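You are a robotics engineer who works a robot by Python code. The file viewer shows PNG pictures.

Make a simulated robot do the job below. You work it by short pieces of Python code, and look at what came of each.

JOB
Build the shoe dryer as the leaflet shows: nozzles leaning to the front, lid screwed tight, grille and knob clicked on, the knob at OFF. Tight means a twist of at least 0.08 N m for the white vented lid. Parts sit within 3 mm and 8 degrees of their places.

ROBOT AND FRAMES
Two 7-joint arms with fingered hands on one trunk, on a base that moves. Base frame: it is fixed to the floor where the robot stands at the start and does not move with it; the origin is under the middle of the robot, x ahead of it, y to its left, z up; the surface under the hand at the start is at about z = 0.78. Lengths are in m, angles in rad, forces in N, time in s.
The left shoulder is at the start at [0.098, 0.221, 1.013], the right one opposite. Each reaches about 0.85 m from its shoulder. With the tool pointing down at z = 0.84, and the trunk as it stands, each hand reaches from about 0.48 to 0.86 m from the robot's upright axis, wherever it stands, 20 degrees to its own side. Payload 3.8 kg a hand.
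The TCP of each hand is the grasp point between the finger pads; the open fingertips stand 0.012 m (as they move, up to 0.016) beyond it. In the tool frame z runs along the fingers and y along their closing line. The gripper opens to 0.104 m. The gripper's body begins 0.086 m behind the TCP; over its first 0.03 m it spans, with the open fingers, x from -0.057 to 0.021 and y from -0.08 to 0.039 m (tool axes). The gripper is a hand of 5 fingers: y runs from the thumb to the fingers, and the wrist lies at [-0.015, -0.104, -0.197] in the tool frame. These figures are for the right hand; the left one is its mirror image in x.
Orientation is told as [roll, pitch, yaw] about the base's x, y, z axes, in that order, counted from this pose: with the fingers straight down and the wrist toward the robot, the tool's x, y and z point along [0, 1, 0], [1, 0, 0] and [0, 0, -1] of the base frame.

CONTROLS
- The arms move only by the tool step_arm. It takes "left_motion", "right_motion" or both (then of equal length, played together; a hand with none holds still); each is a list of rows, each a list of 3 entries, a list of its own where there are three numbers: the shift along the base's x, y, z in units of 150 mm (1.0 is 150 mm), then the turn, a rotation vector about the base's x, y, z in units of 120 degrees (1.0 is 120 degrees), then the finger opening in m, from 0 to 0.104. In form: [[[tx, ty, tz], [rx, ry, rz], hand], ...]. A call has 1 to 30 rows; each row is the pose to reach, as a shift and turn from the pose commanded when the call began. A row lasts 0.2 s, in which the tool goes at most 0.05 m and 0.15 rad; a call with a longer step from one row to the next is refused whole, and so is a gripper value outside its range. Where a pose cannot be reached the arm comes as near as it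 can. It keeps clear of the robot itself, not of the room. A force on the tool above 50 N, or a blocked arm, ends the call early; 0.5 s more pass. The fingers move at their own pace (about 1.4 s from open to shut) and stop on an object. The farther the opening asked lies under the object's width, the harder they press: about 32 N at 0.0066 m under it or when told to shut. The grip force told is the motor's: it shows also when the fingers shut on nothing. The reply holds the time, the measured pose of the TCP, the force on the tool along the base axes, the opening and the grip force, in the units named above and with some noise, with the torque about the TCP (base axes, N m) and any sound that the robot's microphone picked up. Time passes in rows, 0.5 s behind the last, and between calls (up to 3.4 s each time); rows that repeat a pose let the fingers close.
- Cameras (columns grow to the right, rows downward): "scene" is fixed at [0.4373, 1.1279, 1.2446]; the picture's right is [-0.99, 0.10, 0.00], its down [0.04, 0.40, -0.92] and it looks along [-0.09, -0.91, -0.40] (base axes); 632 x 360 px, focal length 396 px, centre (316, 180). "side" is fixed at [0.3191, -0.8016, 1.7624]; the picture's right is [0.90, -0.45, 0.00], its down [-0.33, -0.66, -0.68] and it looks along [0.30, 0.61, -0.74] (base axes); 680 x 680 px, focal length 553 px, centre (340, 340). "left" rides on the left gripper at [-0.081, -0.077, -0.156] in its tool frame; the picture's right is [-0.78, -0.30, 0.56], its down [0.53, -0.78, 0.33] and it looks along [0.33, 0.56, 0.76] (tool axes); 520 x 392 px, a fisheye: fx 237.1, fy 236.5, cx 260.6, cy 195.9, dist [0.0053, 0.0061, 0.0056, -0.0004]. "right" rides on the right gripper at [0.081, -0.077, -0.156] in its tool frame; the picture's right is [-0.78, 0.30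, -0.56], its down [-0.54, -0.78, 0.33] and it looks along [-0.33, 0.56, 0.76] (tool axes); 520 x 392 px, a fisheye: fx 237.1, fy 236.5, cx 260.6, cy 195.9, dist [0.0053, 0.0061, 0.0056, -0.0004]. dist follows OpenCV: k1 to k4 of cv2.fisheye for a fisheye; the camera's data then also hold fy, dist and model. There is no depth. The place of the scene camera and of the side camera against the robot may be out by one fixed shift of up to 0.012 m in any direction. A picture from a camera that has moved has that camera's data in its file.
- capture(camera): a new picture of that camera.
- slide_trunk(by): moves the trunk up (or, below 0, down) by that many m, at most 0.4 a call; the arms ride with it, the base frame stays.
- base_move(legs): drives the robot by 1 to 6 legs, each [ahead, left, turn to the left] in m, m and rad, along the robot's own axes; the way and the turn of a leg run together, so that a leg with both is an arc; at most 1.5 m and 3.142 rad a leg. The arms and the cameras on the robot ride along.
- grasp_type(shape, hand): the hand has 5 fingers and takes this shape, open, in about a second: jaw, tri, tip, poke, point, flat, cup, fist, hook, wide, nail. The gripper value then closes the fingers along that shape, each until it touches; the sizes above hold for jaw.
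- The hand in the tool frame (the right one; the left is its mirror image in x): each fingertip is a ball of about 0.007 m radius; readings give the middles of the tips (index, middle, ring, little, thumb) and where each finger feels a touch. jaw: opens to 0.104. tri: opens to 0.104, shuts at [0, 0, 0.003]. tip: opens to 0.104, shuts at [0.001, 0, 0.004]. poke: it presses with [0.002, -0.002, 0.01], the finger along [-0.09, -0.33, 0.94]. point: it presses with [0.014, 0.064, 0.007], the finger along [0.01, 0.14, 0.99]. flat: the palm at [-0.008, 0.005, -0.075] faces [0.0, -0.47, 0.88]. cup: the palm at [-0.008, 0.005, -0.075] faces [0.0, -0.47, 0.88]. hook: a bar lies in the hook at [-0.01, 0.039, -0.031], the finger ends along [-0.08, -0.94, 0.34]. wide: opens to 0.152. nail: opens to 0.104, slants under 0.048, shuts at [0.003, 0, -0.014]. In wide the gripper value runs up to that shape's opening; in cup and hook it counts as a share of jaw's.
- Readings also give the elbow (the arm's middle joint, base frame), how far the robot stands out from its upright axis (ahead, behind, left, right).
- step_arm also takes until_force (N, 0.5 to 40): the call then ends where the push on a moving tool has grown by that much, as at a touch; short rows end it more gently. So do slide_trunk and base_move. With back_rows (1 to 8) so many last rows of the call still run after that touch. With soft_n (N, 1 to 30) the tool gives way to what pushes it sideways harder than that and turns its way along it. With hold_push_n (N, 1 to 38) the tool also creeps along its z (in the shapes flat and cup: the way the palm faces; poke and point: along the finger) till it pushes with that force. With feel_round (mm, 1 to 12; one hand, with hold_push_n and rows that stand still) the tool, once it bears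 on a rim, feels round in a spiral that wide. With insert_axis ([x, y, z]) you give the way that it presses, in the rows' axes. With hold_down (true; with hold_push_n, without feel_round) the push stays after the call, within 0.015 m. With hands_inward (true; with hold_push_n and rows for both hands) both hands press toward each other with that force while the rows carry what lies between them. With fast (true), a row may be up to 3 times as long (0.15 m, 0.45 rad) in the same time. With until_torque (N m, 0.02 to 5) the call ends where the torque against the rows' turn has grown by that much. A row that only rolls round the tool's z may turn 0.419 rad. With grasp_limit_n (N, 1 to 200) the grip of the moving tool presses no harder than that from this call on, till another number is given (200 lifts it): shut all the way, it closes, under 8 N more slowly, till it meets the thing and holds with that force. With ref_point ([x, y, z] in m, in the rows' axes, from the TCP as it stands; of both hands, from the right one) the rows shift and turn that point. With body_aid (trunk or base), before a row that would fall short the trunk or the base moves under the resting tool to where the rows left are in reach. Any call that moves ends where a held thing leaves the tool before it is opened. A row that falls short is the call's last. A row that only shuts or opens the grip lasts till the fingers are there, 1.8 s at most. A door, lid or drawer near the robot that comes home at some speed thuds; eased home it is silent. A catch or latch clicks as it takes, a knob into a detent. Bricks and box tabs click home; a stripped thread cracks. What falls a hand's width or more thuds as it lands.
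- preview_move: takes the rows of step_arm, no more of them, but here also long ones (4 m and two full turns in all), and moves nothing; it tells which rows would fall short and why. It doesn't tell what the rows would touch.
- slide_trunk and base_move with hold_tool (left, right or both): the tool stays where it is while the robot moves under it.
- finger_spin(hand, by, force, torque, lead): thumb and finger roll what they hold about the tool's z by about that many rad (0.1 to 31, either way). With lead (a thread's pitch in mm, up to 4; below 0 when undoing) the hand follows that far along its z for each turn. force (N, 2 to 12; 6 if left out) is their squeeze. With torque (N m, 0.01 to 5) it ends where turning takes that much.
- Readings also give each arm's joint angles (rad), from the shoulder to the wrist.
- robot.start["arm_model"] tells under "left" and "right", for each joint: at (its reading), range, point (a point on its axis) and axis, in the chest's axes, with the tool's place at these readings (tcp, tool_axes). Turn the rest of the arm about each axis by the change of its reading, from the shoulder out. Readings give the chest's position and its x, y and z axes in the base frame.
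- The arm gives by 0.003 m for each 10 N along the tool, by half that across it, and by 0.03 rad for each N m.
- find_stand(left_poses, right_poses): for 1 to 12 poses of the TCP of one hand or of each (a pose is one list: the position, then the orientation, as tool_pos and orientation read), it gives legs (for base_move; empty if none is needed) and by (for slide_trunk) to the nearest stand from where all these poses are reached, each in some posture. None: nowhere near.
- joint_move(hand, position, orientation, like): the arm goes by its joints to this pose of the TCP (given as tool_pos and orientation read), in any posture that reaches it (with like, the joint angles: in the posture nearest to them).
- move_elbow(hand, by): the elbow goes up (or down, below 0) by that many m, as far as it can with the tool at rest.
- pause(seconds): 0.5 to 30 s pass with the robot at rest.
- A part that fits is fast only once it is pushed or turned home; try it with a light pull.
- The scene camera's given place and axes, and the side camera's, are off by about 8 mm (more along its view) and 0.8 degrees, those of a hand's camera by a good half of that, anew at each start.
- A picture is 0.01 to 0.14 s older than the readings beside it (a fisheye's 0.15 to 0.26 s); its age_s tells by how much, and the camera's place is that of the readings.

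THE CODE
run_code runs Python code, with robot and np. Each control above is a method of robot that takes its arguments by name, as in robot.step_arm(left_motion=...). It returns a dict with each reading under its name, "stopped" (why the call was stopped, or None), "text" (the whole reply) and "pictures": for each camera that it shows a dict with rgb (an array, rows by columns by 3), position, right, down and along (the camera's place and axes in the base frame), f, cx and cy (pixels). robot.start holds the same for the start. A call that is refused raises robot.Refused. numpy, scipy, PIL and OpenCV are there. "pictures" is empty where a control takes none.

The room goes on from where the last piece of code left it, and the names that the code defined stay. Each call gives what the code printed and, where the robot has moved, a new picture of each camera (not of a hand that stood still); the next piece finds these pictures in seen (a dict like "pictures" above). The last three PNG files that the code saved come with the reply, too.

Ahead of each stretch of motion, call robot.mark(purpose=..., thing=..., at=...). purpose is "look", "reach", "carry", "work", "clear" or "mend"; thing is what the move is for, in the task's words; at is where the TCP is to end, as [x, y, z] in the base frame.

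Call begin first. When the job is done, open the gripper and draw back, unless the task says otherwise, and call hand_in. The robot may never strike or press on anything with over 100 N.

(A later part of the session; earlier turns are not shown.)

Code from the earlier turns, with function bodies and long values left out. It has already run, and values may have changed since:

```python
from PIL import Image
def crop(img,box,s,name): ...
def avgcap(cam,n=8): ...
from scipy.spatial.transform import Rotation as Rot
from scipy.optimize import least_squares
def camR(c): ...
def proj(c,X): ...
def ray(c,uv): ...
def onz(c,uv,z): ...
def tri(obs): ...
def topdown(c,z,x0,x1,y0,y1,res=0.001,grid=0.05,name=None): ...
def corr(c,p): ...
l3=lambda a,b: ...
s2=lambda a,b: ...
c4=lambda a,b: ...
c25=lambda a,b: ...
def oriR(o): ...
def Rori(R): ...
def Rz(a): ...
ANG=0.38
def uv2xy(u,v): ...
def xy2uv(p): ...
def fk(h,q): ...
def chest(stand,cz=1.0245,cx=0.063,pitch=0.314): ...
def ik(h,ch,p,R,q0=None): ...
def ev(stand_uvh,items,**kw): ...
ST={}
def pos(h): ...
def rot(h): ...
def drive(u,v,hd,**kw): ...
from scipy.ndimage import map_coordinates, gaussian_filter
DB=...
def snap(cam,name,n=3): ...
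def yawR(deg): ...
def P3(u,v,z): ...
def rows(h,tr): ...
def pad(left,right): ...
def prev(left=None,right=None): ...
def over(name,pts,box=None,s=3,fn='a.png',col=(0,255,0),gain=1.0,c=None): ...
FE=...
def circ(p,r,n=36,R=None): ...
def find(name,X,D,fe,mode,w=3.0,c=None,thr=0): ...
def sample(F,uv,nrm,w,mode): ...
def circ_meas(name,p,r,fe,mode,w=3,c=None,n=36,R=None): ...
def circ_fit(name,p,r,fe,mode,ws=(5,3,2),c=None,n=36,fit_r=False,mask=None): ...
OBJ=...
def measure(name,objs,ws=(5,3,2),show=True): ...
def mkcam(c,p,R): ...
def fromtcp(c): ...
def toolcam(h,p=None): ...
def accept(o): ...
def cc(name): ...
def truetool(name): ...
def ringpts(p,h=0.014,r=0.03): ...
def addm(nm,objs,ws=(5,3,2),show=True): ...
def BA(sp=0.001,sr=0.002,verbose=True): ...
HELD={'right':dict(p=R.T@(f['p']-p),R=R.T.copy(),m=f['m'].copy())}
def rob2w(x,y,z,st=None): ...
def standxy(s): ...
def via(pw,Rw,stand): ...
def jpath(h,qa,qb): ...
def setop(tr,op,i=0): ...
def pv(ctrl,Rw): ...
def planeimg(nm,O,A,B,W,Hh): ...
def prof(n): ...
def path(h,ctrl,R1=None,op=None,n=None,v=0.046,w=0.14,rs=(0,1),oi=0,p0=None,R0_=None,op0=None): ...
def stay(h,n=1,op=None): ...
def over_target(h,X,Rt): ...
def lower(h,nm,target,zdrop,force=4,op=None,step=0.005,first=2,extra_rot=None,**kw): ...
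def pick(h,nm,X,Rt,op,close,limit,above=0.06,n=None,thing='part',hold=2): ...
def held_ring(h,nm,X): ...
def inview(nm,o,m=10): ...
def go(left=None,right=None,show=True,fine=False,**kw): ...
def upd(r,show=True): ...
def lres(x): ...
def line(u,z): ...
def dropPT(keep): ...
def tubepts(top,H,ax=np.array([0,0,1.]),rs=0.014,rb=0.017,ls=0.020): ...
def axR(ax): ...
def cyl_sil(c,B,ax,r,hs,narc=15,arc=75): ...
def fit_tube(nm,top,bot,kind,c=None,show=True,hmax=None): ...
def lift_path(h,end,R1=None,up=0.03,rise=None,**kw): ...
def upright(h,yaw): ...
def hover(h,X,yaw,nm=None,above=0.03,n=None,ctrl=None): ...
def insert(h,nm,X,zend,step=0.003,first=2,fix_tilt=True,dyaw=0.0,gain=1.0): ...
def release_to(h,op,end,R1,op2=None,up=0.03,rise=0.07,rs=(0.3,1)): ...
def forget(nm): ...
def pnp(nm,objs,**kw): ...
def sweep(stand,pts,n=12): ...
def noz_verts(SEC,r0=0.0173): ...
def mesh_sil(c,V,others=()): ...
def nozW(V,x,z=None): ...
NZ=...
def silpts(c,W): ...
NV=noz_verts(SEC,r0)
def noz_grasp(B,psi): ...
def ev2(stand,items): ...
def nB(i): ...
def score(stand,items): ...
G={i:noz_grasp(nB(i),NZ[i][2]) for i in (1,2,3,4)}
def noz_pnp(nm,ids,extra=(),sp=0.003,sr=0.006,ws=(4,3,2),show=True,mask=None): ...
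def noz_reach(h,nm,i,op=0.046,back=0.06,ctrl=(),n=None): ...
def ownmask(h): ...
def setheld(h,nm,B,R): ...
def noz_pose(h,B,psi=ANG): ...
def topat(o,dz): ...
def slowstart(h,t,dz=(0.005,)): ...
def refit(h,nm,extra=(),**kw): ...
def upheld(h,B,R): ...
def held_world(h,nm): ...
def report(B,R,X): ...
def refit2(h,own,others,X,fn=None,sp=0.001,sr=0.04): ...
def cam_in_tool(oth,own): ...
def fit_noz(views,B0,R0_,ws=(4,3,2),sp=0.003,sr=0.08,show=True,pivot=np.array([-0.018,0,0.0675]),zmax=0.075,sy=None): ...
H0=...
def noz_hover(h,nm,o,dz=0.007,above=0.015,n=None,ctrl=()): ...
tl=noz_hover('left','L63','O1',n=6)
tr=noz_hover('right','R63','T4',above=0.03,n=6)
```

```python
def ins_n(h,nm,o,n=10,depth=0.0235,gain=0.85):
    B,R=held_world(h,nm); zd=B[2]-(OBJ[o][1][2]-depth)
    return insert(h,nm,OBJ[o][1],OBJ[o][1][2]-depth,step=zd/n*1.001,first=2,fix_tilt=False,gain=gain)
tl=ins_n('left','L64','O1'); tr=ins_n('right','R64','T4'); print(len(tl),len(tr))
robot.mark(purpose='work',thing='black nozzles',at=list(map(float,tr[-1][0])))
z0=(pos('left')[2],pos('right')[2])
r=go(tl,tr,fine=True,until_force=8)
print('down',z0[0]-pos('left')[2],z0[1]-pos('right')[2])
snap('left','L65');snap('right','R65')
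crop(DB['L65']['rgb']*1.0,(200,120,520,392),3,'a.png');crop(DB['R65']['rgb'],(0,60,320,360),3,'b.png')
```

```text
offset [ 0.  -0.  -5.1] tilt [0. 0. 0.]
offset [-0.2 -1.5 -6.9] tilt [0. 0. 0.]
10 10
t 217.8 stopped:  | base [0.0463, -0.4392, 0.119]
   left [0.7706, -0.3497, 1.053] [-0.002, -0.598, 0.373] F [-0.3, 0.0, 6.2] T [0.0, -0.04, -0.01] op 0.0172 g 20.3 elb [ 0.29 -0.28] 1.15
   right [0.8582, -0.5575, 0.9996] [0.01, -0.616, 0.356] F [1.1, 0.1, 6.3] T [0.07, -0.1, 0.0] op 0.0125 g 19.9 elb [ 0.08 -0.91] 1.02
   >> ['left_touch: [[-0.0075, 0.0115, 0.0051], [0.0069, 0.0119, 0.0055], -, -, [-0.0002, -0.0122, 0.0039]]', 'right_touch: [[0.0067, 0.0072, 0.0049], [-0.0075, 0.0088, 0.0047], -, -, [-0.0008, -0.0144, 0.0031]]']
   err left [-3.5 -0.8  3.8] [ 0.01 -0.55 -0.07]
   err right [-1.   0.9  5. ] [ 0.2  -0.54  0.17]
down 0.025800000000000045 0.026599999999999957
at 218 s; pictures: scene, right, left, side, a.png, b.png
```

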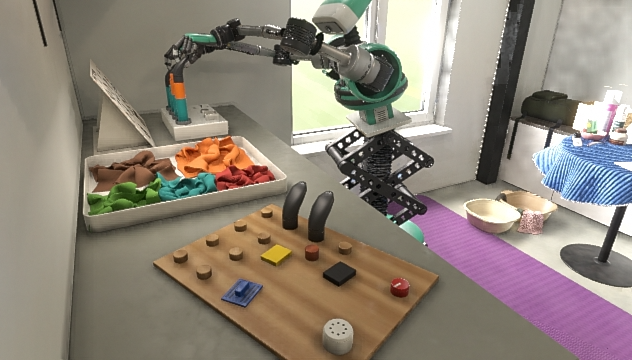

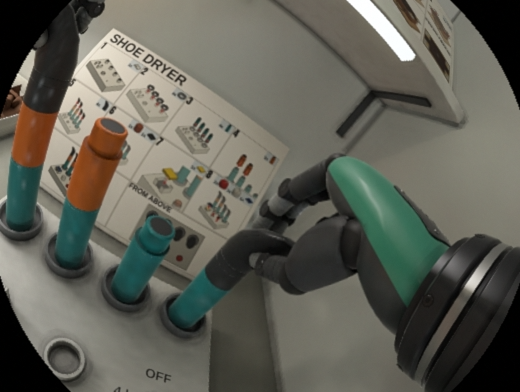

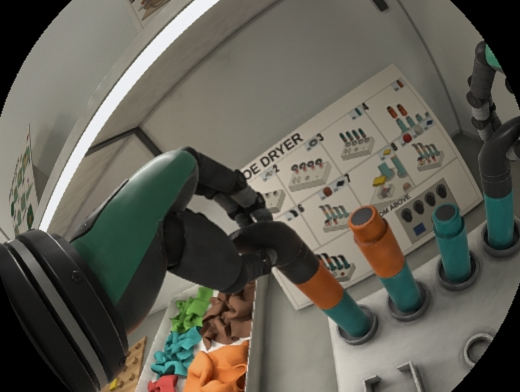

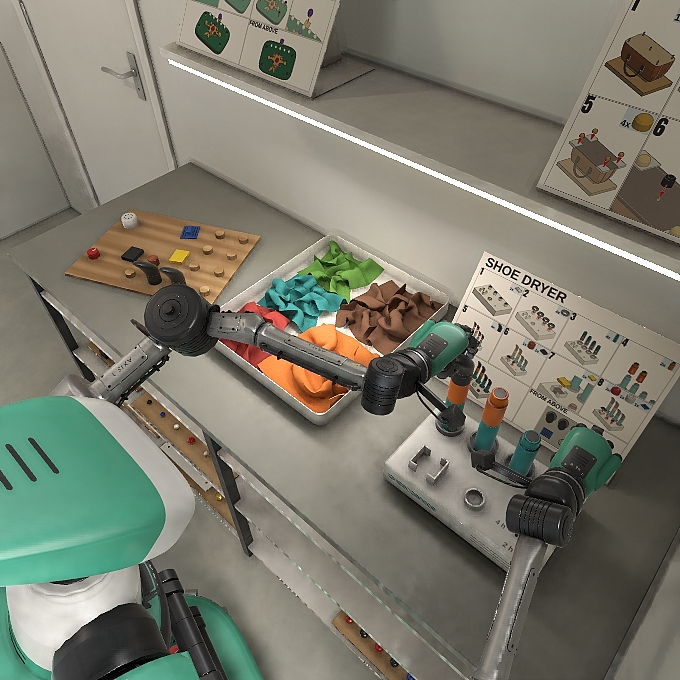

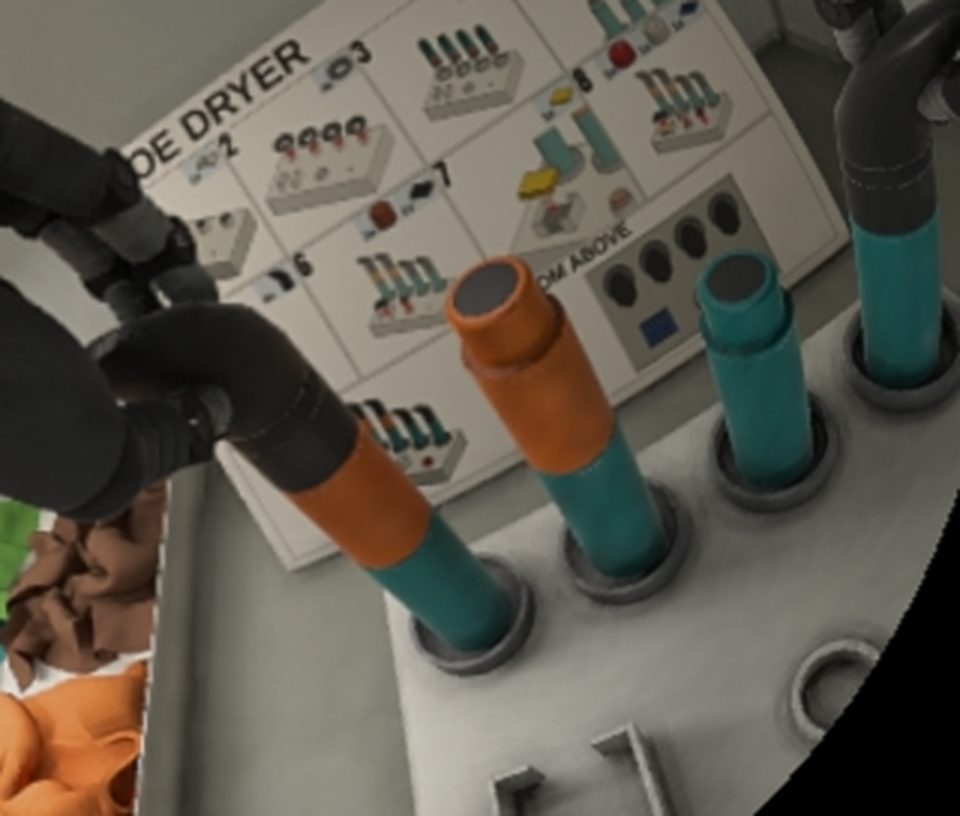

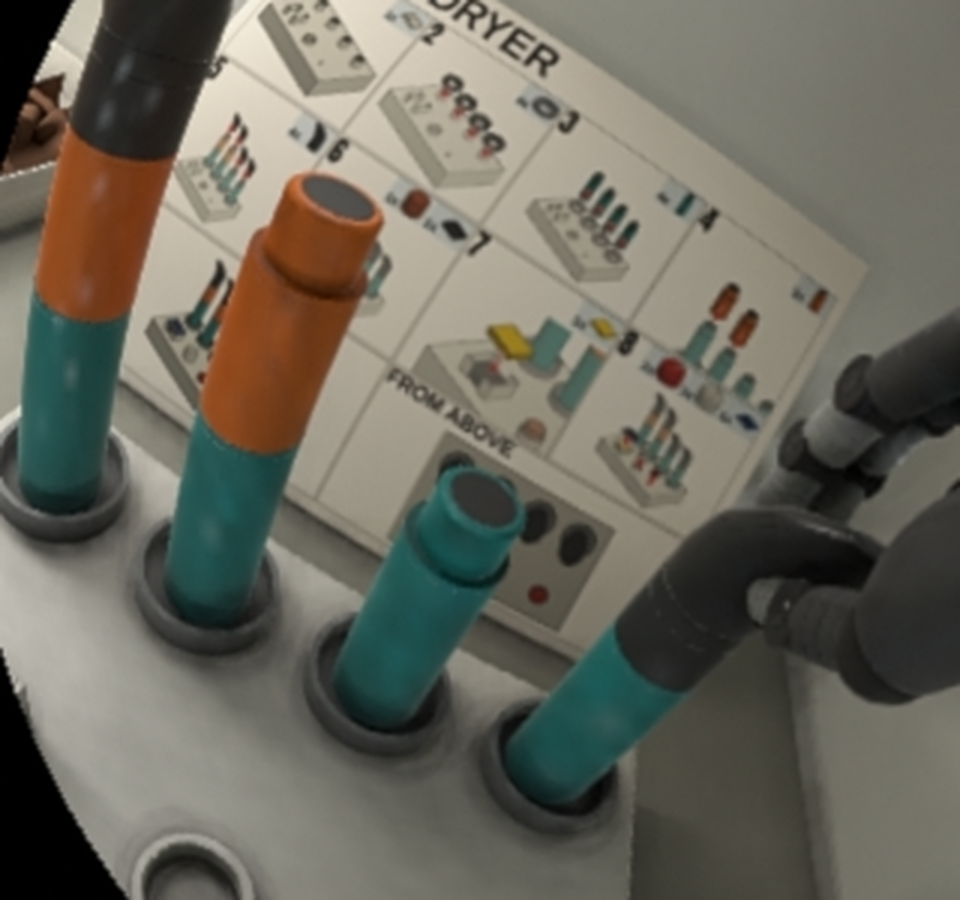

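```python
pnp('L65',['O2','T3','cup']); pnp('R65',['O2','T3','cup'])
for h,a,X in(('left','L65','O1'),('right','R65','T4')): report(*held_world(h,a),OBJ[X][1])
SN2=(-0.22,0.33,-8)
lat=Rz(NZ[2][2])@[0,1,0]; fw=Rz(NZ[2][2])@[1,0,0]
wL=(G[3][0]-0.19*G[3][1][:,2],G[3][1]); wR=(G[2][0]-0.19*G[2][1][:,2]-0.15*lat-0.03*fw,G[2][1])
ev2(SN2,[('wL','left',*wL),('wR','right',*wR),('n3','left',*G[3]),('n2','right',*G[2])])
pL,RL=via(*wL,SN2); pR,RR=via(*wR,SN2); print(xy2uv(pL),pL[2],xy2uv(pR),pR[2])
def noz_leave(h,end,R1,op=0.046,back=0.05,back2=0.085,n=None,mid=(),op2=None):
    p0=pos(h)+[0,0,0.003]; z=rot(h)[:,2]
    return [(p0,rot(h),op)]+path(h,[p0-back*z,p0-back2*z]+list(mid)+[end],R1,op if op2 is None else op2,rs=(0.4,1),op0=op,oi=0.5,p0=p0,n=n)
tl=noz_leave('left',pL,RL,n=8); tr=noz_leave('right',pR,RR,n=8)
for a,b in zip(tl,tr): print(np.round(xy2uv(a[0]),3),round(a[0][2],3),np.round(xy2uv(b[0]),3),round(b[0][2],3))
prev(tl,tr)
tipR=pR+RR@[0,0.037,0.012]; tipL=pL+RL@[0,0.037,0.012]
print(np.round(sweep(SN2,[tipR,tipL]),3),tipR[2],tipL[2])
```

```text
L65 pd [ 1.2  0.1  0.9 -0.1 -1.1 -0.3] res {'O2': 0.13, 'T3': 0.14} off [ 0.9 -0.1 -1. ]
R65 pd [-0.4  0.3 -0.1  0.3  2.8  1.3] res {'O2': 0.16, 'T3': 0.25, 'cup': 0.18} off [-0.2 -0.2 -0.1]
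   base-target [ -1.3  -1.2 -19.4] rot err deg [ 0.  -0.4  0.3]
   base-target [  0.1   0.9 -18.4] rot err deg [ 0.3 -0.6 -0. ]
stand (-0.22, 0.33, -8)
 wL     left  err 0.000 margin 0.16 elbow uv [0.15 0.46] z 1.16 q [ 2.46 -0.06 -1.84  1.48  0.99 -1.85  1.89]
 wR     right err 0.007 margin 0.00 elbow uv [-0.06 -0.18] z 1.05 q [ 2.2   1.21 -1.68  1.72 -1.57  0.46 -3.  ]
 n3     left  err 0.000 margin 0.24 elbow uv [0.18 0.49] z 0.92 q [ 1.53  0.06 -1.28  1.33 -0.14 -1.77  1.46]
 n2     right err 0.000 margin 0.37 elbow uv [ 0.06 -0.11] z 0.97 q [ 1.69  0.72 -1.46  1.56 -2.49  0.39 -2.32]
[ 0.4555 -0.6294] 1.0145447884115524 [ 0.4886 -0.8534] 1.0145447884115524
[ 0.586 -0.611] 1.056 [ 0.59  -0.836] 1.003
[ 0.579 -0.611] 1.066 [ 0.585 -0.836] 1.01
[ 0.558 -0.61 ] 1.097 [ 0.569 -0.836] 1.032
[ 0.529 -0.613] 1.104 [ 0.552 -0.836] 1.056
[ 0.502 -0.619] 1.075 [ 0.528 -0.841] 1.052
[ 0.478 -0.624] 1.045 [ 0.507 -0.847] 1.034
[ 0.464 -0.627] 1.026 [ 0.496 -0.851] 1.022
[ 0.457 -0.629] 1.017 [ 0.49  -0.853] 1.016
[ 0.455 -0.629] 1.015 [ 0.489 -0.853] 1.015
preview 9 right hand would fall short: row 6, 7, 8, 9 (row 6: joint 7 at its end (1 is at the shoulder); short by 0.006 m and 0.017 rad; another posture of the arm reaches the last pose; with body_aid the robot looks for a place from which the rows are in reach)
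left fingertips at the last pose, as now bent (base frame): [[0.676, -0.413, 1.015], [0.666, -0.399, 1.016], [0.609, -0.42, 1.06], [0.6, -0.413, 1.064], [0.648, -0.422, 0.998]]
right fingertips at the last pose, as now bent (base frame): [[0.775, -0.599, 1.012], [0.786, -0.61, 1.013], [0.753, -0.658, 1.06], [0.757, -0.669, 1.063], [0.763, -0.62, 0.997]]
[[ 0.524 -0.843  0.491 -0.619]
 [ 0.523 -0.767  0.488 -0.543]
 [ 0.522 -0.691  0.484 -0.467]
 [ 0.519 -0.615  0.479 -0.392]
 [ 0.516 -0.538  0.473 -0.316]
 [ 0.512 -0.462  0.467 -0.24 ]
 [ 0.507 -0.386  0.459 -0.165]
 [ 0.501 -0.31   0.451 -0.089]
 [ 0.495 -0.234  0.442 -0.014]
 [ 0.487 -0.159  0.432  0.061]
 [ 0.479 -0.083  0.421  0.136]
 [ 0.47  -0.007  0.41   0.211]] 1.0265846388138744 1.0265846388138744
at 218 s; pictures: scene, side
```

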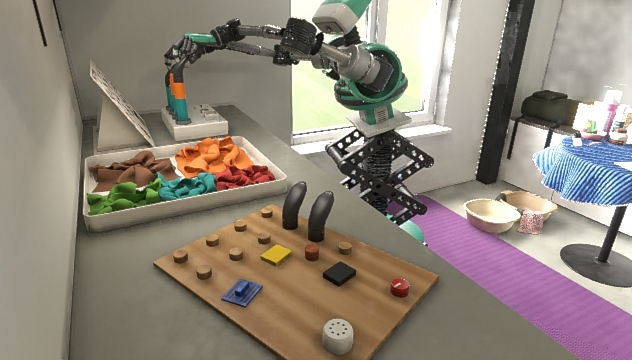

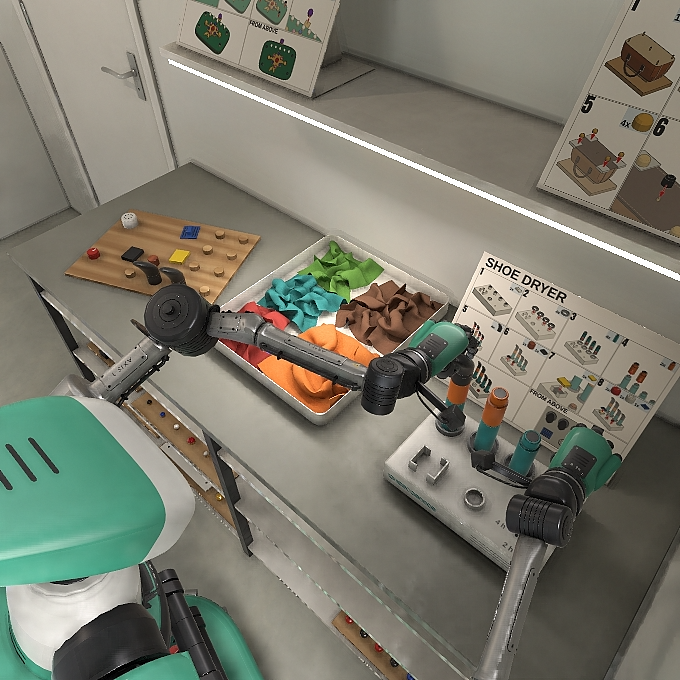

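```python
pL=P3(0.465,-0.615,1.06); pR=P3(0.49,-0.842,1.03)
tl=noz_leave('left',pL,Rz(0.06)@rot('left'),n=8,back2=0.08); tr=noz_leave('right',pR,rot('right'),n=8,back2=0.08)
r=prev(tl,tr)
if 'every row is in reach' in r['text']:
    robot.mark(purpose='clear',thing='black nozzles',at=list(map(float,pR)))
    go(tl,tr)
    snap('left','L66');snap('right','R66');snap('side','S66')
    print(ST['left_joint angles'],ST['right_joint angles'])
    pnp('L66',['O2','T3','cup']); pnp('R66',['O2','T3','cup'])
    ims=[]
    for o in('O1','T4'):
        B,R,M=fit_noz([(n_,cc(n_),None) for n_ in('L66','R66','S66')],topat(o,-0.0192),Rz(ANG),zmax=1,sp=0.003,sr=0.08); report(B,R,OBJ[o][1]); W=NV@R.T+B; row=[]
        for n_,m in zip(('L66','R66','S66'),M):
            u0=proj(cc(n_),B+[0,0,0.05]); row.append(over(n_,[silpts(cc(n_),W),m],(int(u0[0])-55,int(u0[1])-60,int(u0[0])+55,int(u0[1])+60),4,None,gain=1.6))
        ims.append(np.hstack(row))
    Image.fromarray(np.vstack(ims)).save('a.png')
```

```text
preview 9 every row is in reach
left fingertips at the last pose, as now bent (base frame): [[0.68, -0.4, 1.06], [0.673, -0.384, 1.061], [0.614, -0.391, 1.107], [0.607, -0.382, 1.111], [0.65, -0.402, 1.044]]
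right fingertips at the last pose, as now bent (base frame): [[0.776, -0.59, 1.027], [0.783, -0.604, 1.028], [0.739, -0.639, 1.076], [0.738, -0.651, 1.079], [0.758, -0.606, 1.013]]
t 220.0 stopped:  | base [0.0464, -0.4392, 0.119]
   left [0.6608, -0.3978, 1.0565] [-0.001, -0.591, 0.431] F [0.5, -0.7, 0.5] T [-0.01, -0.02, 0.02] op 0.0456 g 0.0 elb [ 0.27 -0.28] 1.18
   right [0.77, -0.599, 1.0261] [0.009, -0.607, 0.355] F [0.2, -0.4, 0.7] T [0.02, 0.02, -0.01] op 0.0456 g 0.1 elb [-0.01 -0.95] 1.02
   err left [ 0.9  0.9 -3.5] [-0.12  0.38 -0.08]
   err right [ 2.6  1.2 -3.9] [-0.22  0.47 -0.09]
[2.433, 0.168, -1.74, 1.648, 0.901, -1.674, 1.71] [1.778, 1.131, -1.169, 1.787, -2.126, 0.757, -2.545]
L66 pd [ 0.1 -0.9 -0.3  3.1  0.9 -0.8] res {'O2': 0.05, 'T3': 0.01, 'cup': 0.01} off [ 0.9 -0.8  0.9]
R66 pd [ 0.3 -0.1 -1.1 -0.6  0.7  1. ] res {'O2': 0.12, 'T3': 0.21, 'cup': 0.11} off [-1.  -0.3  0.6]
n [53, 67, 66] med 0.20 dB [ 2.7  1.7 -2.7] dpiv [ 2.1  1.6 -2.9] drot(noz) [-0.3 -0.5  0.6] sd [1.3 1.2 1.  0.8 0.4 1.1] shift [[0.2, 0.0], [0.0, -0.7], [-1.0, 0.1]]
   base-target [  2.7   1.7 -21.9] rot err deg [-0.1 -0.6  0.6]
n [36, 48, 35] med 0.22 dB [ 0.7  0.1 -0.2] dpiv [-0.5  0.2 -0.5] drot(noz) [-0.9 -0.9  1.3] sd [2.4 0.7 1.2 0.7 0.8 1.2] shift [[-0.1, 0.0], [-0.2, -0.1], [0.9, 0.6]]
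   base-target [  0.7   0.1 -19.4] rot err deg [-0.5 -1.1  1.3]
at 220 s; pictures: scene, right, left, side, a.png
```

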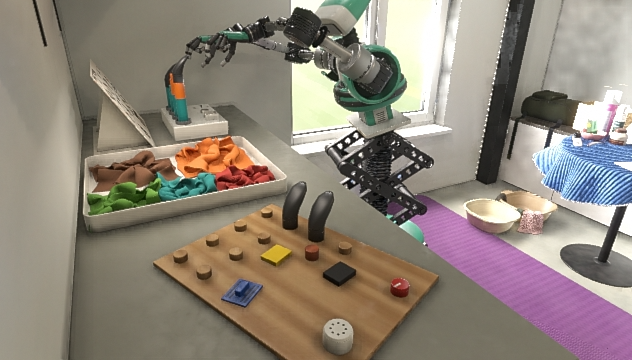

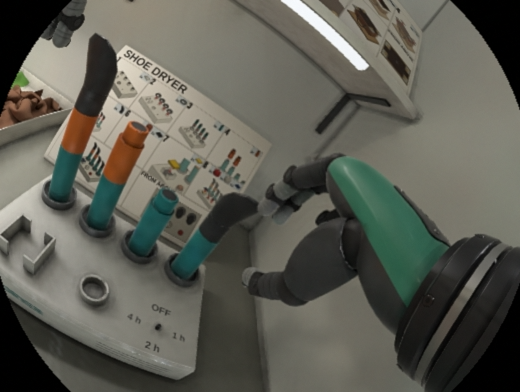

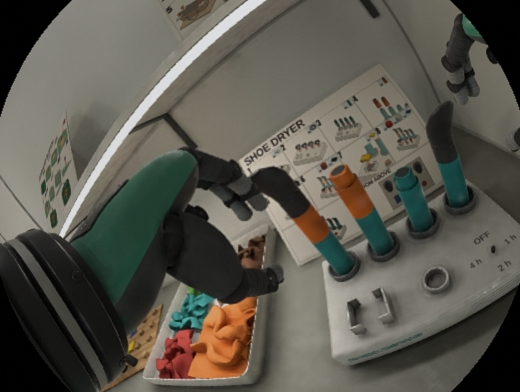

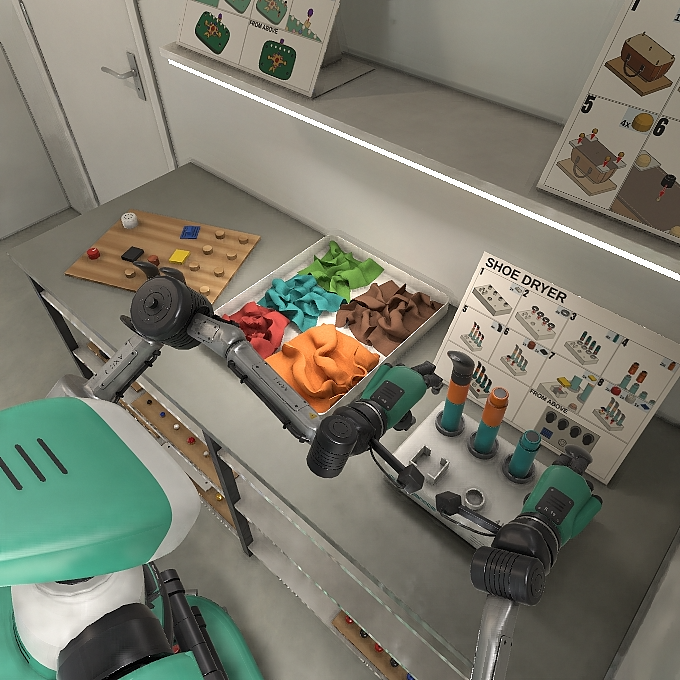

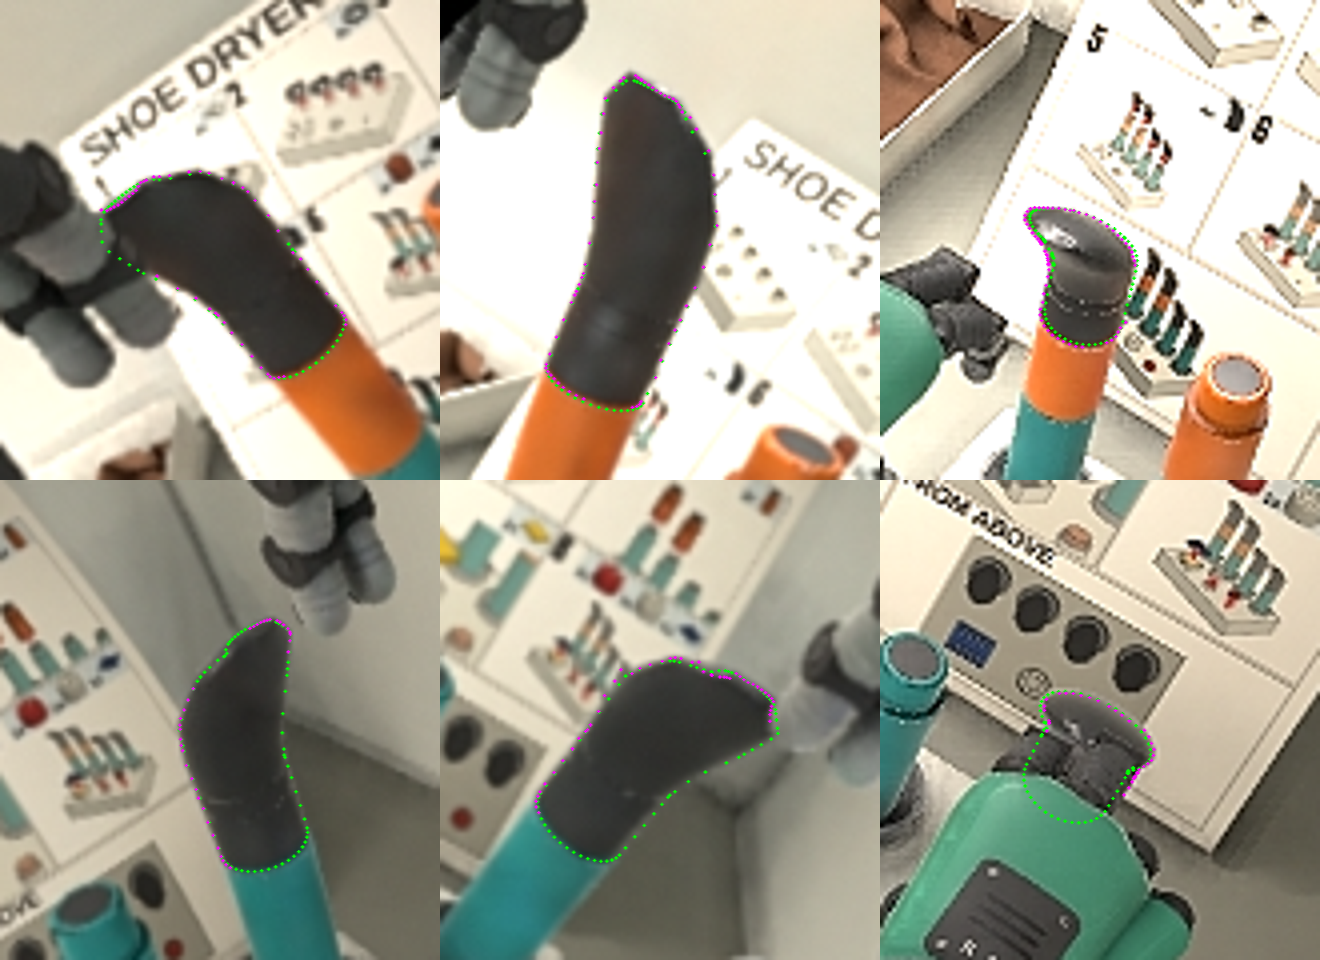

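```python
tipR=pos('right')+rot('right')@[0,0.037,0.012]; tipL=pos('left')+rot('left')@[0,0.037,0.012]
sw=sweep(SN2,[tipR,tipL]); print(sw[:,0].max(),sw[:,2].max())
robot.mark(purpose='reach',thing='black nozzles',at=list(map(float,wL[0])))
drive(*SN2)
snap('left','L67');snap('right','R67')
for nm,fn in(('L67','a.png'),('R67','b.png')):
    M=noz_pnp(nm,[2,3],ws=(7,5,3,2)); u0=proj(cc(nm),(nB(2)+nB(3))/2); over(nm,[np.vstack([silpts(cc(nm),nozW(NV,NZ[i])) for i in (2,3)])],(int(u0[0])-90,int(u0[1])-90,int(u0[0])+90,int(u0[1])+60),4,fn,gain=1.5)
```

```text
0.5301164950276208 0.5034718996586864
leg [-0.2486  0.7205] 0.12137365984045365 goal [-0.3267  0.2249] 0.24037365984045364
t 224.9 stopped:  | base [-0.3263, 0.2283, 0.237]
   left [0.2782, 0.3422, 1.057] [-0.002, -0.591, 0.548] F [-0.1, -0.3, -0.3] T [0.02, -0.01, 0.04] op 0.0456 g 0.0 elb [0.15 0.52] 1.18
   right [0.4083, 0.1554, 1.0262] [0.01, -0.607, 0.474] F [-0.9, 0.0, 0.4] T [-0.01, 0.01, -0.02] op 0.0456 g 0.0 elb [-0.04 -0.17] 1.03
L67 pd [ 0.3 -0.9  1.4 -0.5  1.2  0.1] bias -0.07 n 136 med 0.13 off [ 1.6  0.5 -0.2] rot [-0.06  0.04 -0.03]
R67 pd [ 1.  -3.  -0.1 -6.8  2.9 -0.5] bias -0.03 n 136 med 0.15 off [ 0.4 -0.1  2.3] rot [-0.17  0.17 -0.35]
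at 225 s; pictures: scene, right, left, side, a.png, b.png
```

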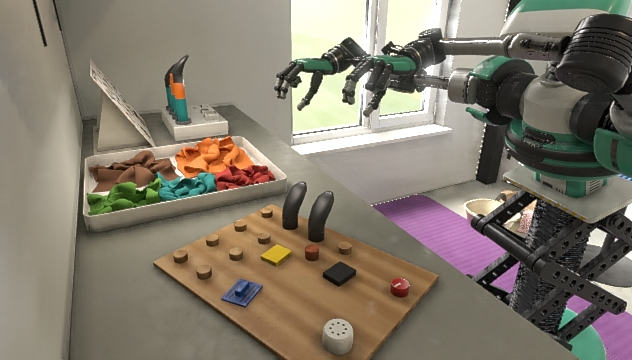

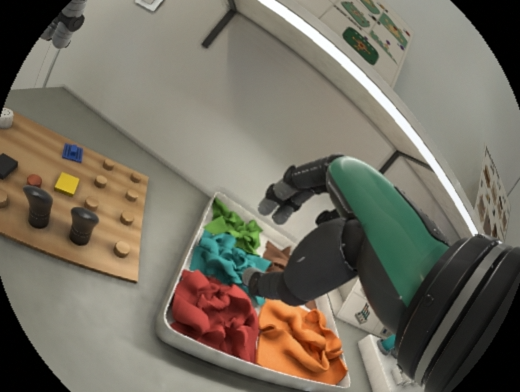

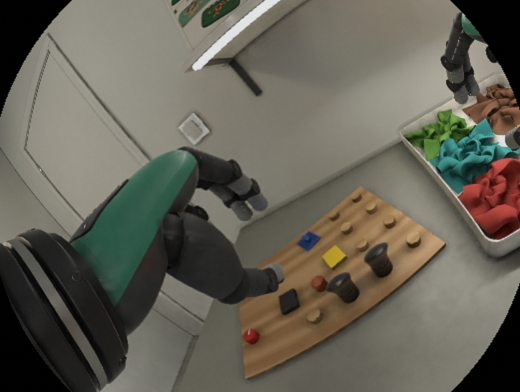

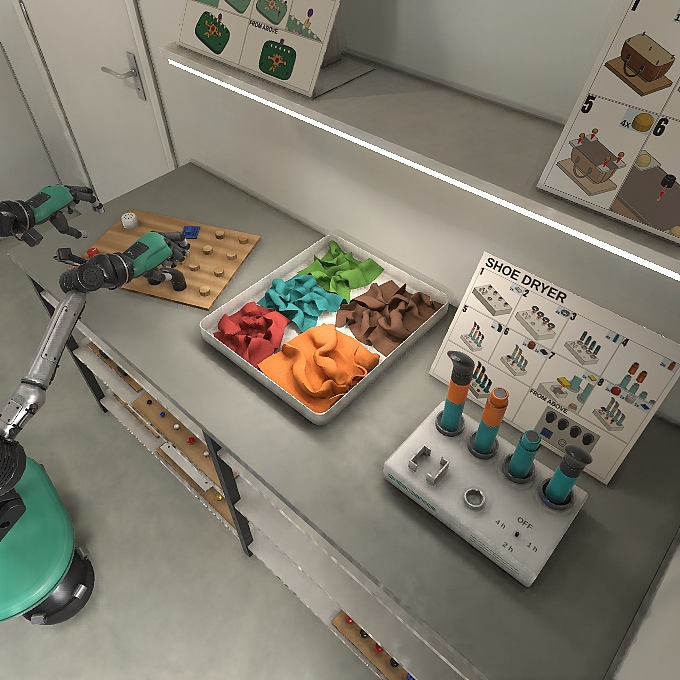

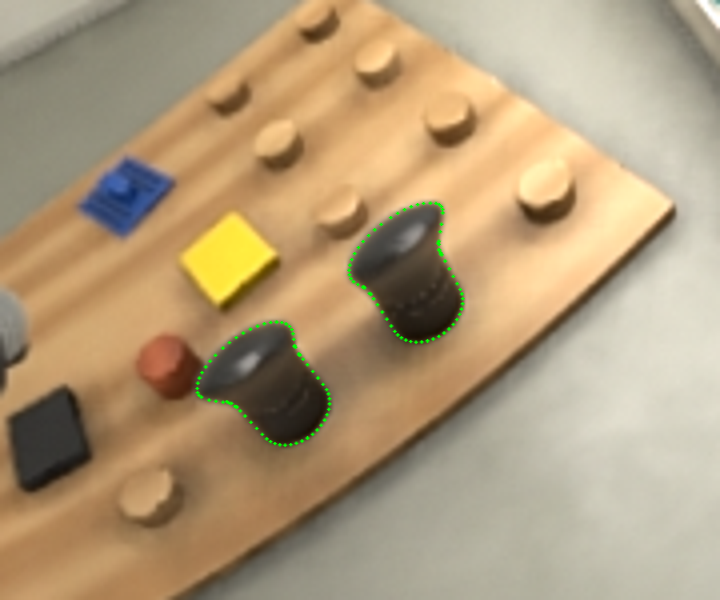

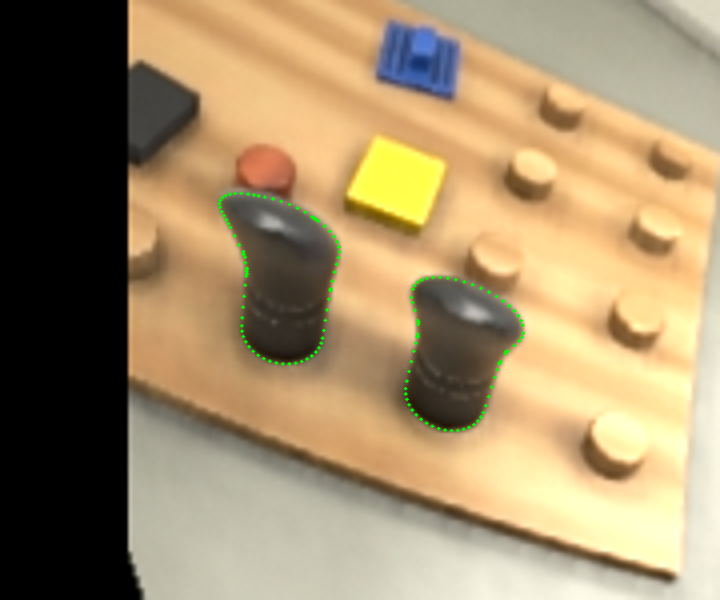

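```python
for i in (2,3): G[i]=(noz_grasp(nB(i),NZ[i][2])[0]+0.0025*G[i][1][:,1],G[i][1])
tl=noz_reach('left','L67',3)
def campos(h,p,R): return p+R@np.array([-0.081 if h=='left' else 0.081,-0.077,-0.156])
def camgap(tl,tr):
    tl,tr=pad(tl,tr); return np.round([np.linalg.norm(campos('left',a[0],a[1])-campos('right',b[0],b[1])) for a,b in zip(tl,tr)],3)
print(camgap(tl,stay('right',1)))
r=prev(tl)
if 'every row is in reach' in r['text']:
    robot.mark(purpose='reach',thing='black nozzle',at=list(map(float,tl[-1][0])))
    go(tl+setop([tl[-1]]*2,0.004),grasp_limit_n=20)
    snap('left','L68');snap('right','R68');snap('scene','C68')
    print(ST['left_joint angles'])
    noz_pnp('L68',[2]); noz_pnp('R68',[2])
    vs=[('L68',cc('L68'),ownmask('left')),('C68',cc('C68'),None),('R68',cc('R68'),None)]
    B,R,M=fit_noz(vs,nB(3),Rz(NZ[3][2]),ws=(5,4,3,2),sy=0.03); setheld('left','L68',B,R); print(HELD['left'])
    W=NV@R.T+B; ims=[]
    for (nm,c,_),m in zip(vs,M):
        u0=proj(c,B+R@[0,0,0.04]); ims.append(over(nm,[silpts(c,W),m],(int(u0[0])-55,int(u0[1])-55,int(u0[0])+55,int(u0[1])+55),4,None,gain=1.8))
    Image.fromarray(np.hstack(ims)).save('a.png')
```

```text
[0.06  0.048 0.064 0.097 0.136 0.167 0.186 0.195 0.197]
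preview 9 every row is in reach
left fingertips at the last pose, as now bent (base frame): [[0.381, 0.415, 0.877], [0.369, 0.427, 0.877], [0.311, 0.393, 0.903], [0.3, 0.398, 0.908], [0.339, 0.386, 0.842]]
t 229.1 stopped:  | base [-0.3262, 0.2282, 0.237]
   left [0.3561, 0.4015, 0.8596] [0.001, -0.627, 0.782] F [-0.1, -0.13, 0.06] T [0.02, 0.0, 0.03] op 0.0158 g 19.4 elb [0.19 0.47] 1.07
   right [0.4087, 0.155, 1.0258] [0.01, -0.605, 0.474] F [0.26, -0.12, -0.17] T [0.01, 0.01, -0.04] op 0.0458 g 0.0 elb [-0.04 -0.17] 1.02
   >> ['left_touch: [[-0.0083, 0.0095, 0.0053], [0.0077, 0.0091, 0.005], -, -, [0.0003, -0.0127, 0.0042]]']
   err left [ 1.1 -0.5 -2.9] [-0.02  0.09 -0.05]
[2.063, -0.01, -2.035, 1.286, 0.677, -1.6, 1.977]
L68 pd [-2.4 -2.   0.5 -4.8  6.   2.3] bias 0.21 n 87 med 0.22 off [0.1 0.9 1.6] rot [-0.35  0.27 -0.12]
R68 pd [ 1.3 -1.7  0.   0.4  0.8 -0. ] bias -0.03 n 63 med 0.12 off [0.7 0.1 2.2] rot [-0.   -0.05 -0.02]
n [12, 35, 29] med 0.09 dB [0.2 1.5 0.8] dpiv [-0.3 -0.1  0.4] drot(noz) [ 0.2 -1.2  1.6] sd [0.6 1.4 0.9 1.1 1.1 2.5] shift [[-0.0, -0.0], [-0.1, 0.0], [-0.0, 0.3]]
{'p': array([ 0.0008, -0.0237,  0.069 ]), 'R': array([[ 0.0301,  0.9995, -0.0044],
       [ 0.826 , -0.0224,  0.5633],
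       [ 0.5629, -0.0205, -0.8263]]), 'ax': array([-0.0044,  0.5633, -0.8263]), 'kind': 'noz'}
at 229 s; pictures: scene, left, side, a.png
```

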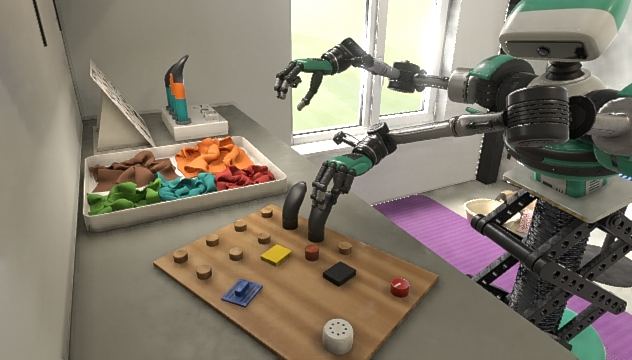

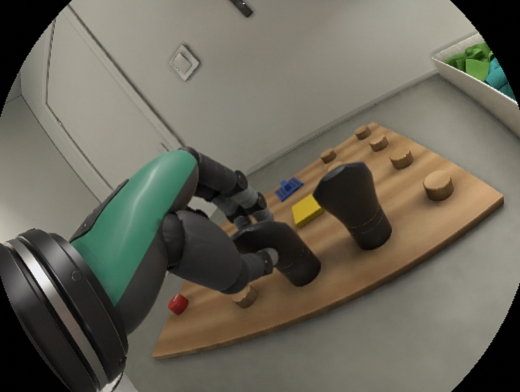

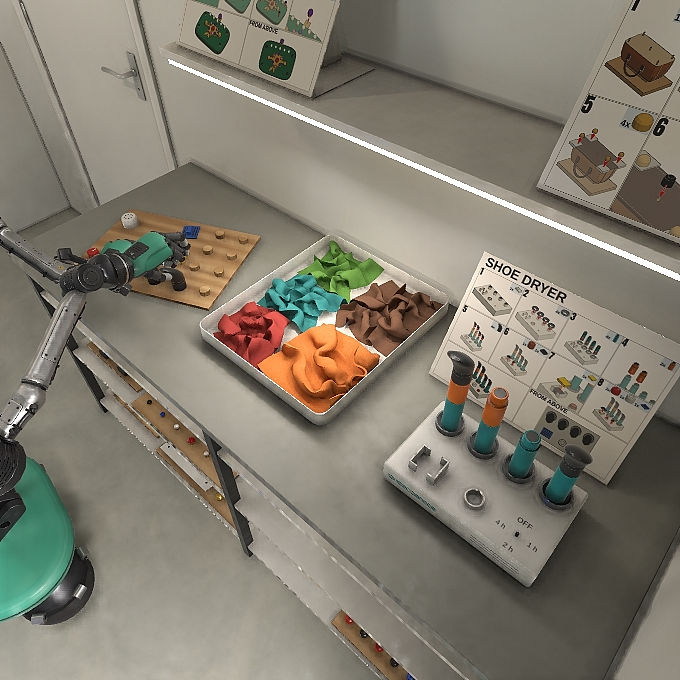

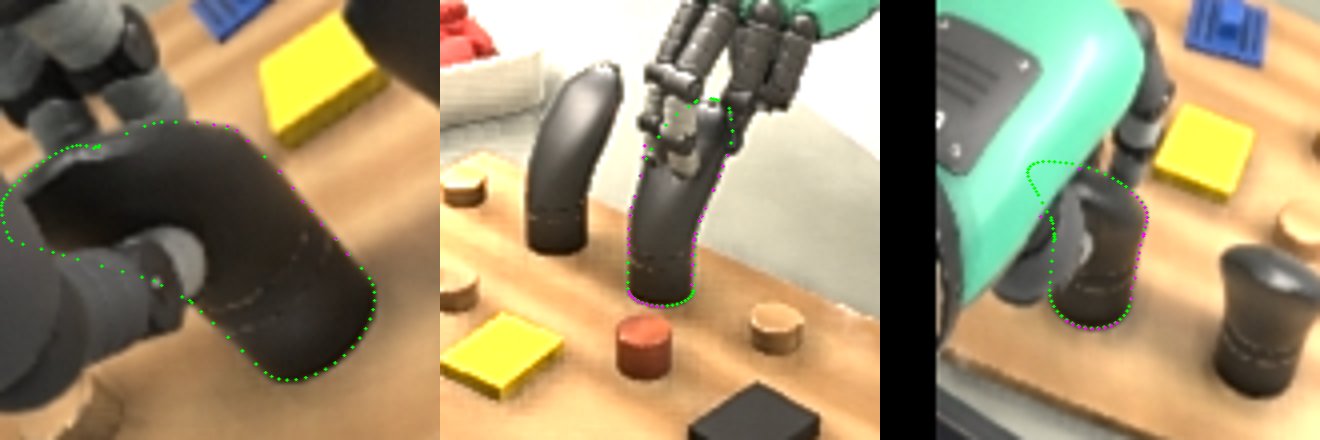

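```python
SDN2=(-0.10,-0.43,-15)
wl=noz_pose('left',P3(0.535,-0.50,1.0),ANG-0.1); cL=via(*wl,SDN2); print(xy2uv(cL[0]),cL[0][2],xy2uv(pos('left')))
tl=slowstart('left',lift_path('left',cL[0],cL[1],up=0.025,rise=0.08,rs=(0.2,1),n=10),(0.003,))
tr=noz_reach('right','R68',2,back=0.07,n=10); tr=stay('right',3)+tr
print(camgap(tl,tr))
tl_,tr_=pad(tl,tr)
for a,b in zip(tl_,tr_): print(np.round(xy2uv(a[0]),3),round(a[0][2],3),np.round(xy2uv(b[0]),3),round(b[0][2],3))
prev(tl,tr)
```

```text
[0.4013 0.3384] 1.070338740375062 [0.4796 0.2408]
[0.197 0.191 0.167 0.13  0.094 0.085 0.119 0.16  0.196 0.22  0.234 0.241 0.243]
[0.48  0.241] 0.863 [ 0.437 -0.008] 1.026
[0.48  0.241] 0.87 [ 0.437 -0.008] 1.026
[0.48  0.241] 0.9 [ 0.437 -0.008] 1.026
[0.473 0.249] 0.937 [0.439 0.001] 1.02
[0.458 0.268] 0.969 [0.444 0.025] 1.003
[0.442 0.288] 1.0 [0.452 0.058] 0.98
[0.425 0.308] 1.029 [0.461 0.089] 0.956
[0.413 0.323] 1.05 [0.472 0.119] 0.931
[0.406 0.333] 1.063 [0.484 0.146] 0.903
[0.402 0.337] 1.069 [0.495 0.162] 0.882
[0.401 0.338] 1.07 [0.503 0.17 ] 0.869
[0.401 0.338] 1.07 [0.508 0.172] 0.862
[0.401 0.338] 1.07 [0.509 0.173] 0.86
preview 13 every row is in reach
left fingertips at the last pose, as now bent (base frame): [[0.263, 0.461, 1.076], [0.256, 0.479, 1.076], [0.2, 0.473, 1.118], [0.193, 0.483, 1.122], [0.236, 0.46, 1.059]]
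right fingertips at the last pose, as now bent (base frame): [[0.421, 0.375, 0.875], [0.433, 0.362, 0.875], [0.399, 0.305, 0.901], [0.404, 0.294, 0.906], [0.392, 0.333, 0.84]]
at 229 s; pictures: scene, side
```

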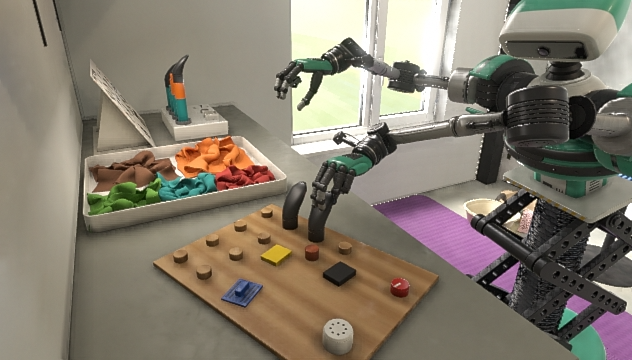

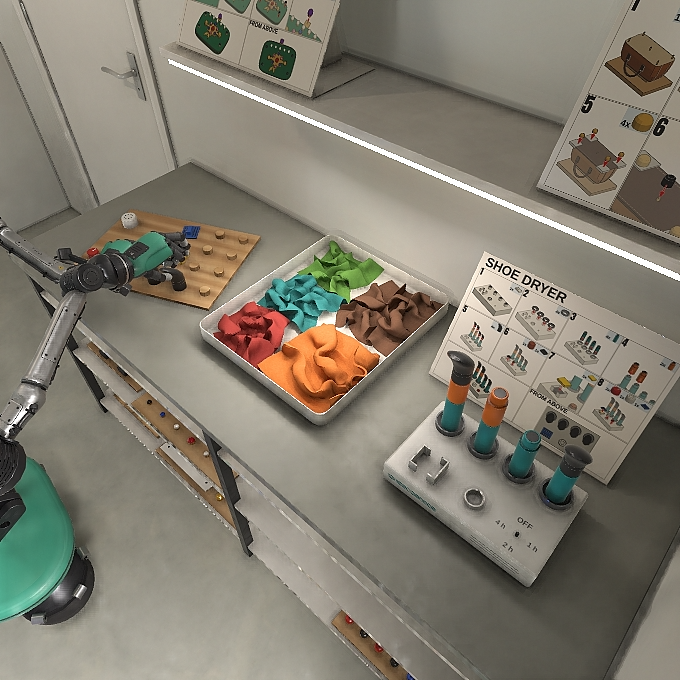

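```python
robot.mark(purpose='reach',thing='black nozzle',at=list(map(float,tr[-1][0])))
go(tl,tr+setop([tr[-1]]*2,0.004),grasp_limit_n=20)
snap('left','L69');snap('right','R69');snap('scene','C69')
print(ST['left_joint angles'],ST['right_joint angles'])
pnp('R69',['pel','lid','knob']); pnp('L69',['pel','lid'])
vs=[('R69',cc('R69'),ownmask('right')),('C69',cc('C69'),None)]
B,R,M=fit_noz(vs,nB(2),Rz(NZ[2][2]),ws=(5,4,3,2),sy=0.03); setheld('right','R69',B,R); print(HELD['right'])
vs2=[('L69',toolcam('left'),ownmask('left')),('C69',cam_in_tool('C69','L69'),None)]
B2,R2,M2=fit_noz(vs2,HELD['left']['p'],HELD['left']['R'],sp=0.0015,sr=0.04,sy=0.03); upheld('left',B2,R2)
def showfit(vs,B,R,M,fn):
    W=NV@R.T+B; ims=[]
    for (nm,c,_),m in zip(vs,M):
        u0=proj(c,B+R@[0,0,0.04]); ims.append(over(nm,[silpts(c,W),m],(int(u0[0])-55,int(u0[1])-55,int(u0[0])+55,int(u0[1])+55),4,None,gain=1.8))
    Image.fromarray(np.hstack(ims)).save(fn)
showfit(vs,B,R,M,'a.png'); showfit(vs2,B2,R2,M2,'b.png')
```

```text
t 234.2 stopped:  | base [-0.3262, 0.2282, 0.237]
   left [0.2494, 0.4648, 1.0682] [-0.005, -0.604, 0.376] F [0.11, 0.21, -0.39] T [-0.01, -0.01, 0.02] op 0.0145 g 20.1 elb [0.12 0.67] 1.17
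   right [0.4096, 0.35, 0.8593] [0.004, -0.629, 0.775] F [0.05, -0.13, 0.73] T [0.0, -0.01, 0.0] op 0.0156 g 19.8 elb [ 0.05 -0.09] 0.95
   >> ['left_touch: [[-0.0077, 0.0091, 0.0044], [0.0068, 0.0089, 0.0054], -, -, [0.0003, -0.013, 0.0035]]', 'right_touch: [[0.0084, 0.0095, 0.005], [-0.008, 0.0092, 0.0047], -, -, [-0.0002, -0.0134, 0.0041]]']
   err left [ 2.3  1.7 -2.1] [ 0.13 -0.3   0.25]
   err right [ 1.1  0.7 -0.8] [ 0.16  0.1  -0.23]
[2.529, 0.693, -1.817, 2.023, 0.855, -1.388, 1.553] [1.511, 0.682, -1.272, 1.508, -2.435, 0.417, -2.522]
R69 pd [ 0.7 -0.9  0.1  1.8  0.1 -4. ] res {'pel': 0.49, 'lid': 0.66, 'knob': 0.14} off [0.5 0.3 1.4]
L69 pd [ 0.2 -0.3  0.1  0.4  0.7 -1.9] res {'pel': 0.16, 'lid': 0.23} off [ 0.4 -0.3 -0. ]
n [30, 44] med 0.09 dB [ 1.  -0.5  1.3] dpiv [ 0.2 -0.   1.2] drot(noz) [-0.6 -0.2 -0.4] sd [1.2 0.7 0.8 0.7 0.8 1.6] shift [[0.0, -0.0], [0.1, 0.1]]
{'p': array([-0.001 , -0.0257,  0.0665]), 'R': array([[-0.0051,  0.9999,  0.0106],
       [ 0.8108, -0.002 ,  0.5853],
       [ 0.5852,  0.0116, -0.8108]]), 'ax': array([ 0.0106,  0.5853, -0.8108]), 'kind': 'noz'}
n [34, 36] med 0.12 dB [ 0.3 -1.4 -0.8] dpiv [ 0.1 -0.8 -0.6] drot(noz) [ 0.5  0.5 -1.1] sd [0.8 0.9 1.4 1.  1.1 2. ] shift [[0.0, 0.0], [0.1, -0.3]]
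at 234 s; pictures: scene, right, left, side, a.png, b.png
```

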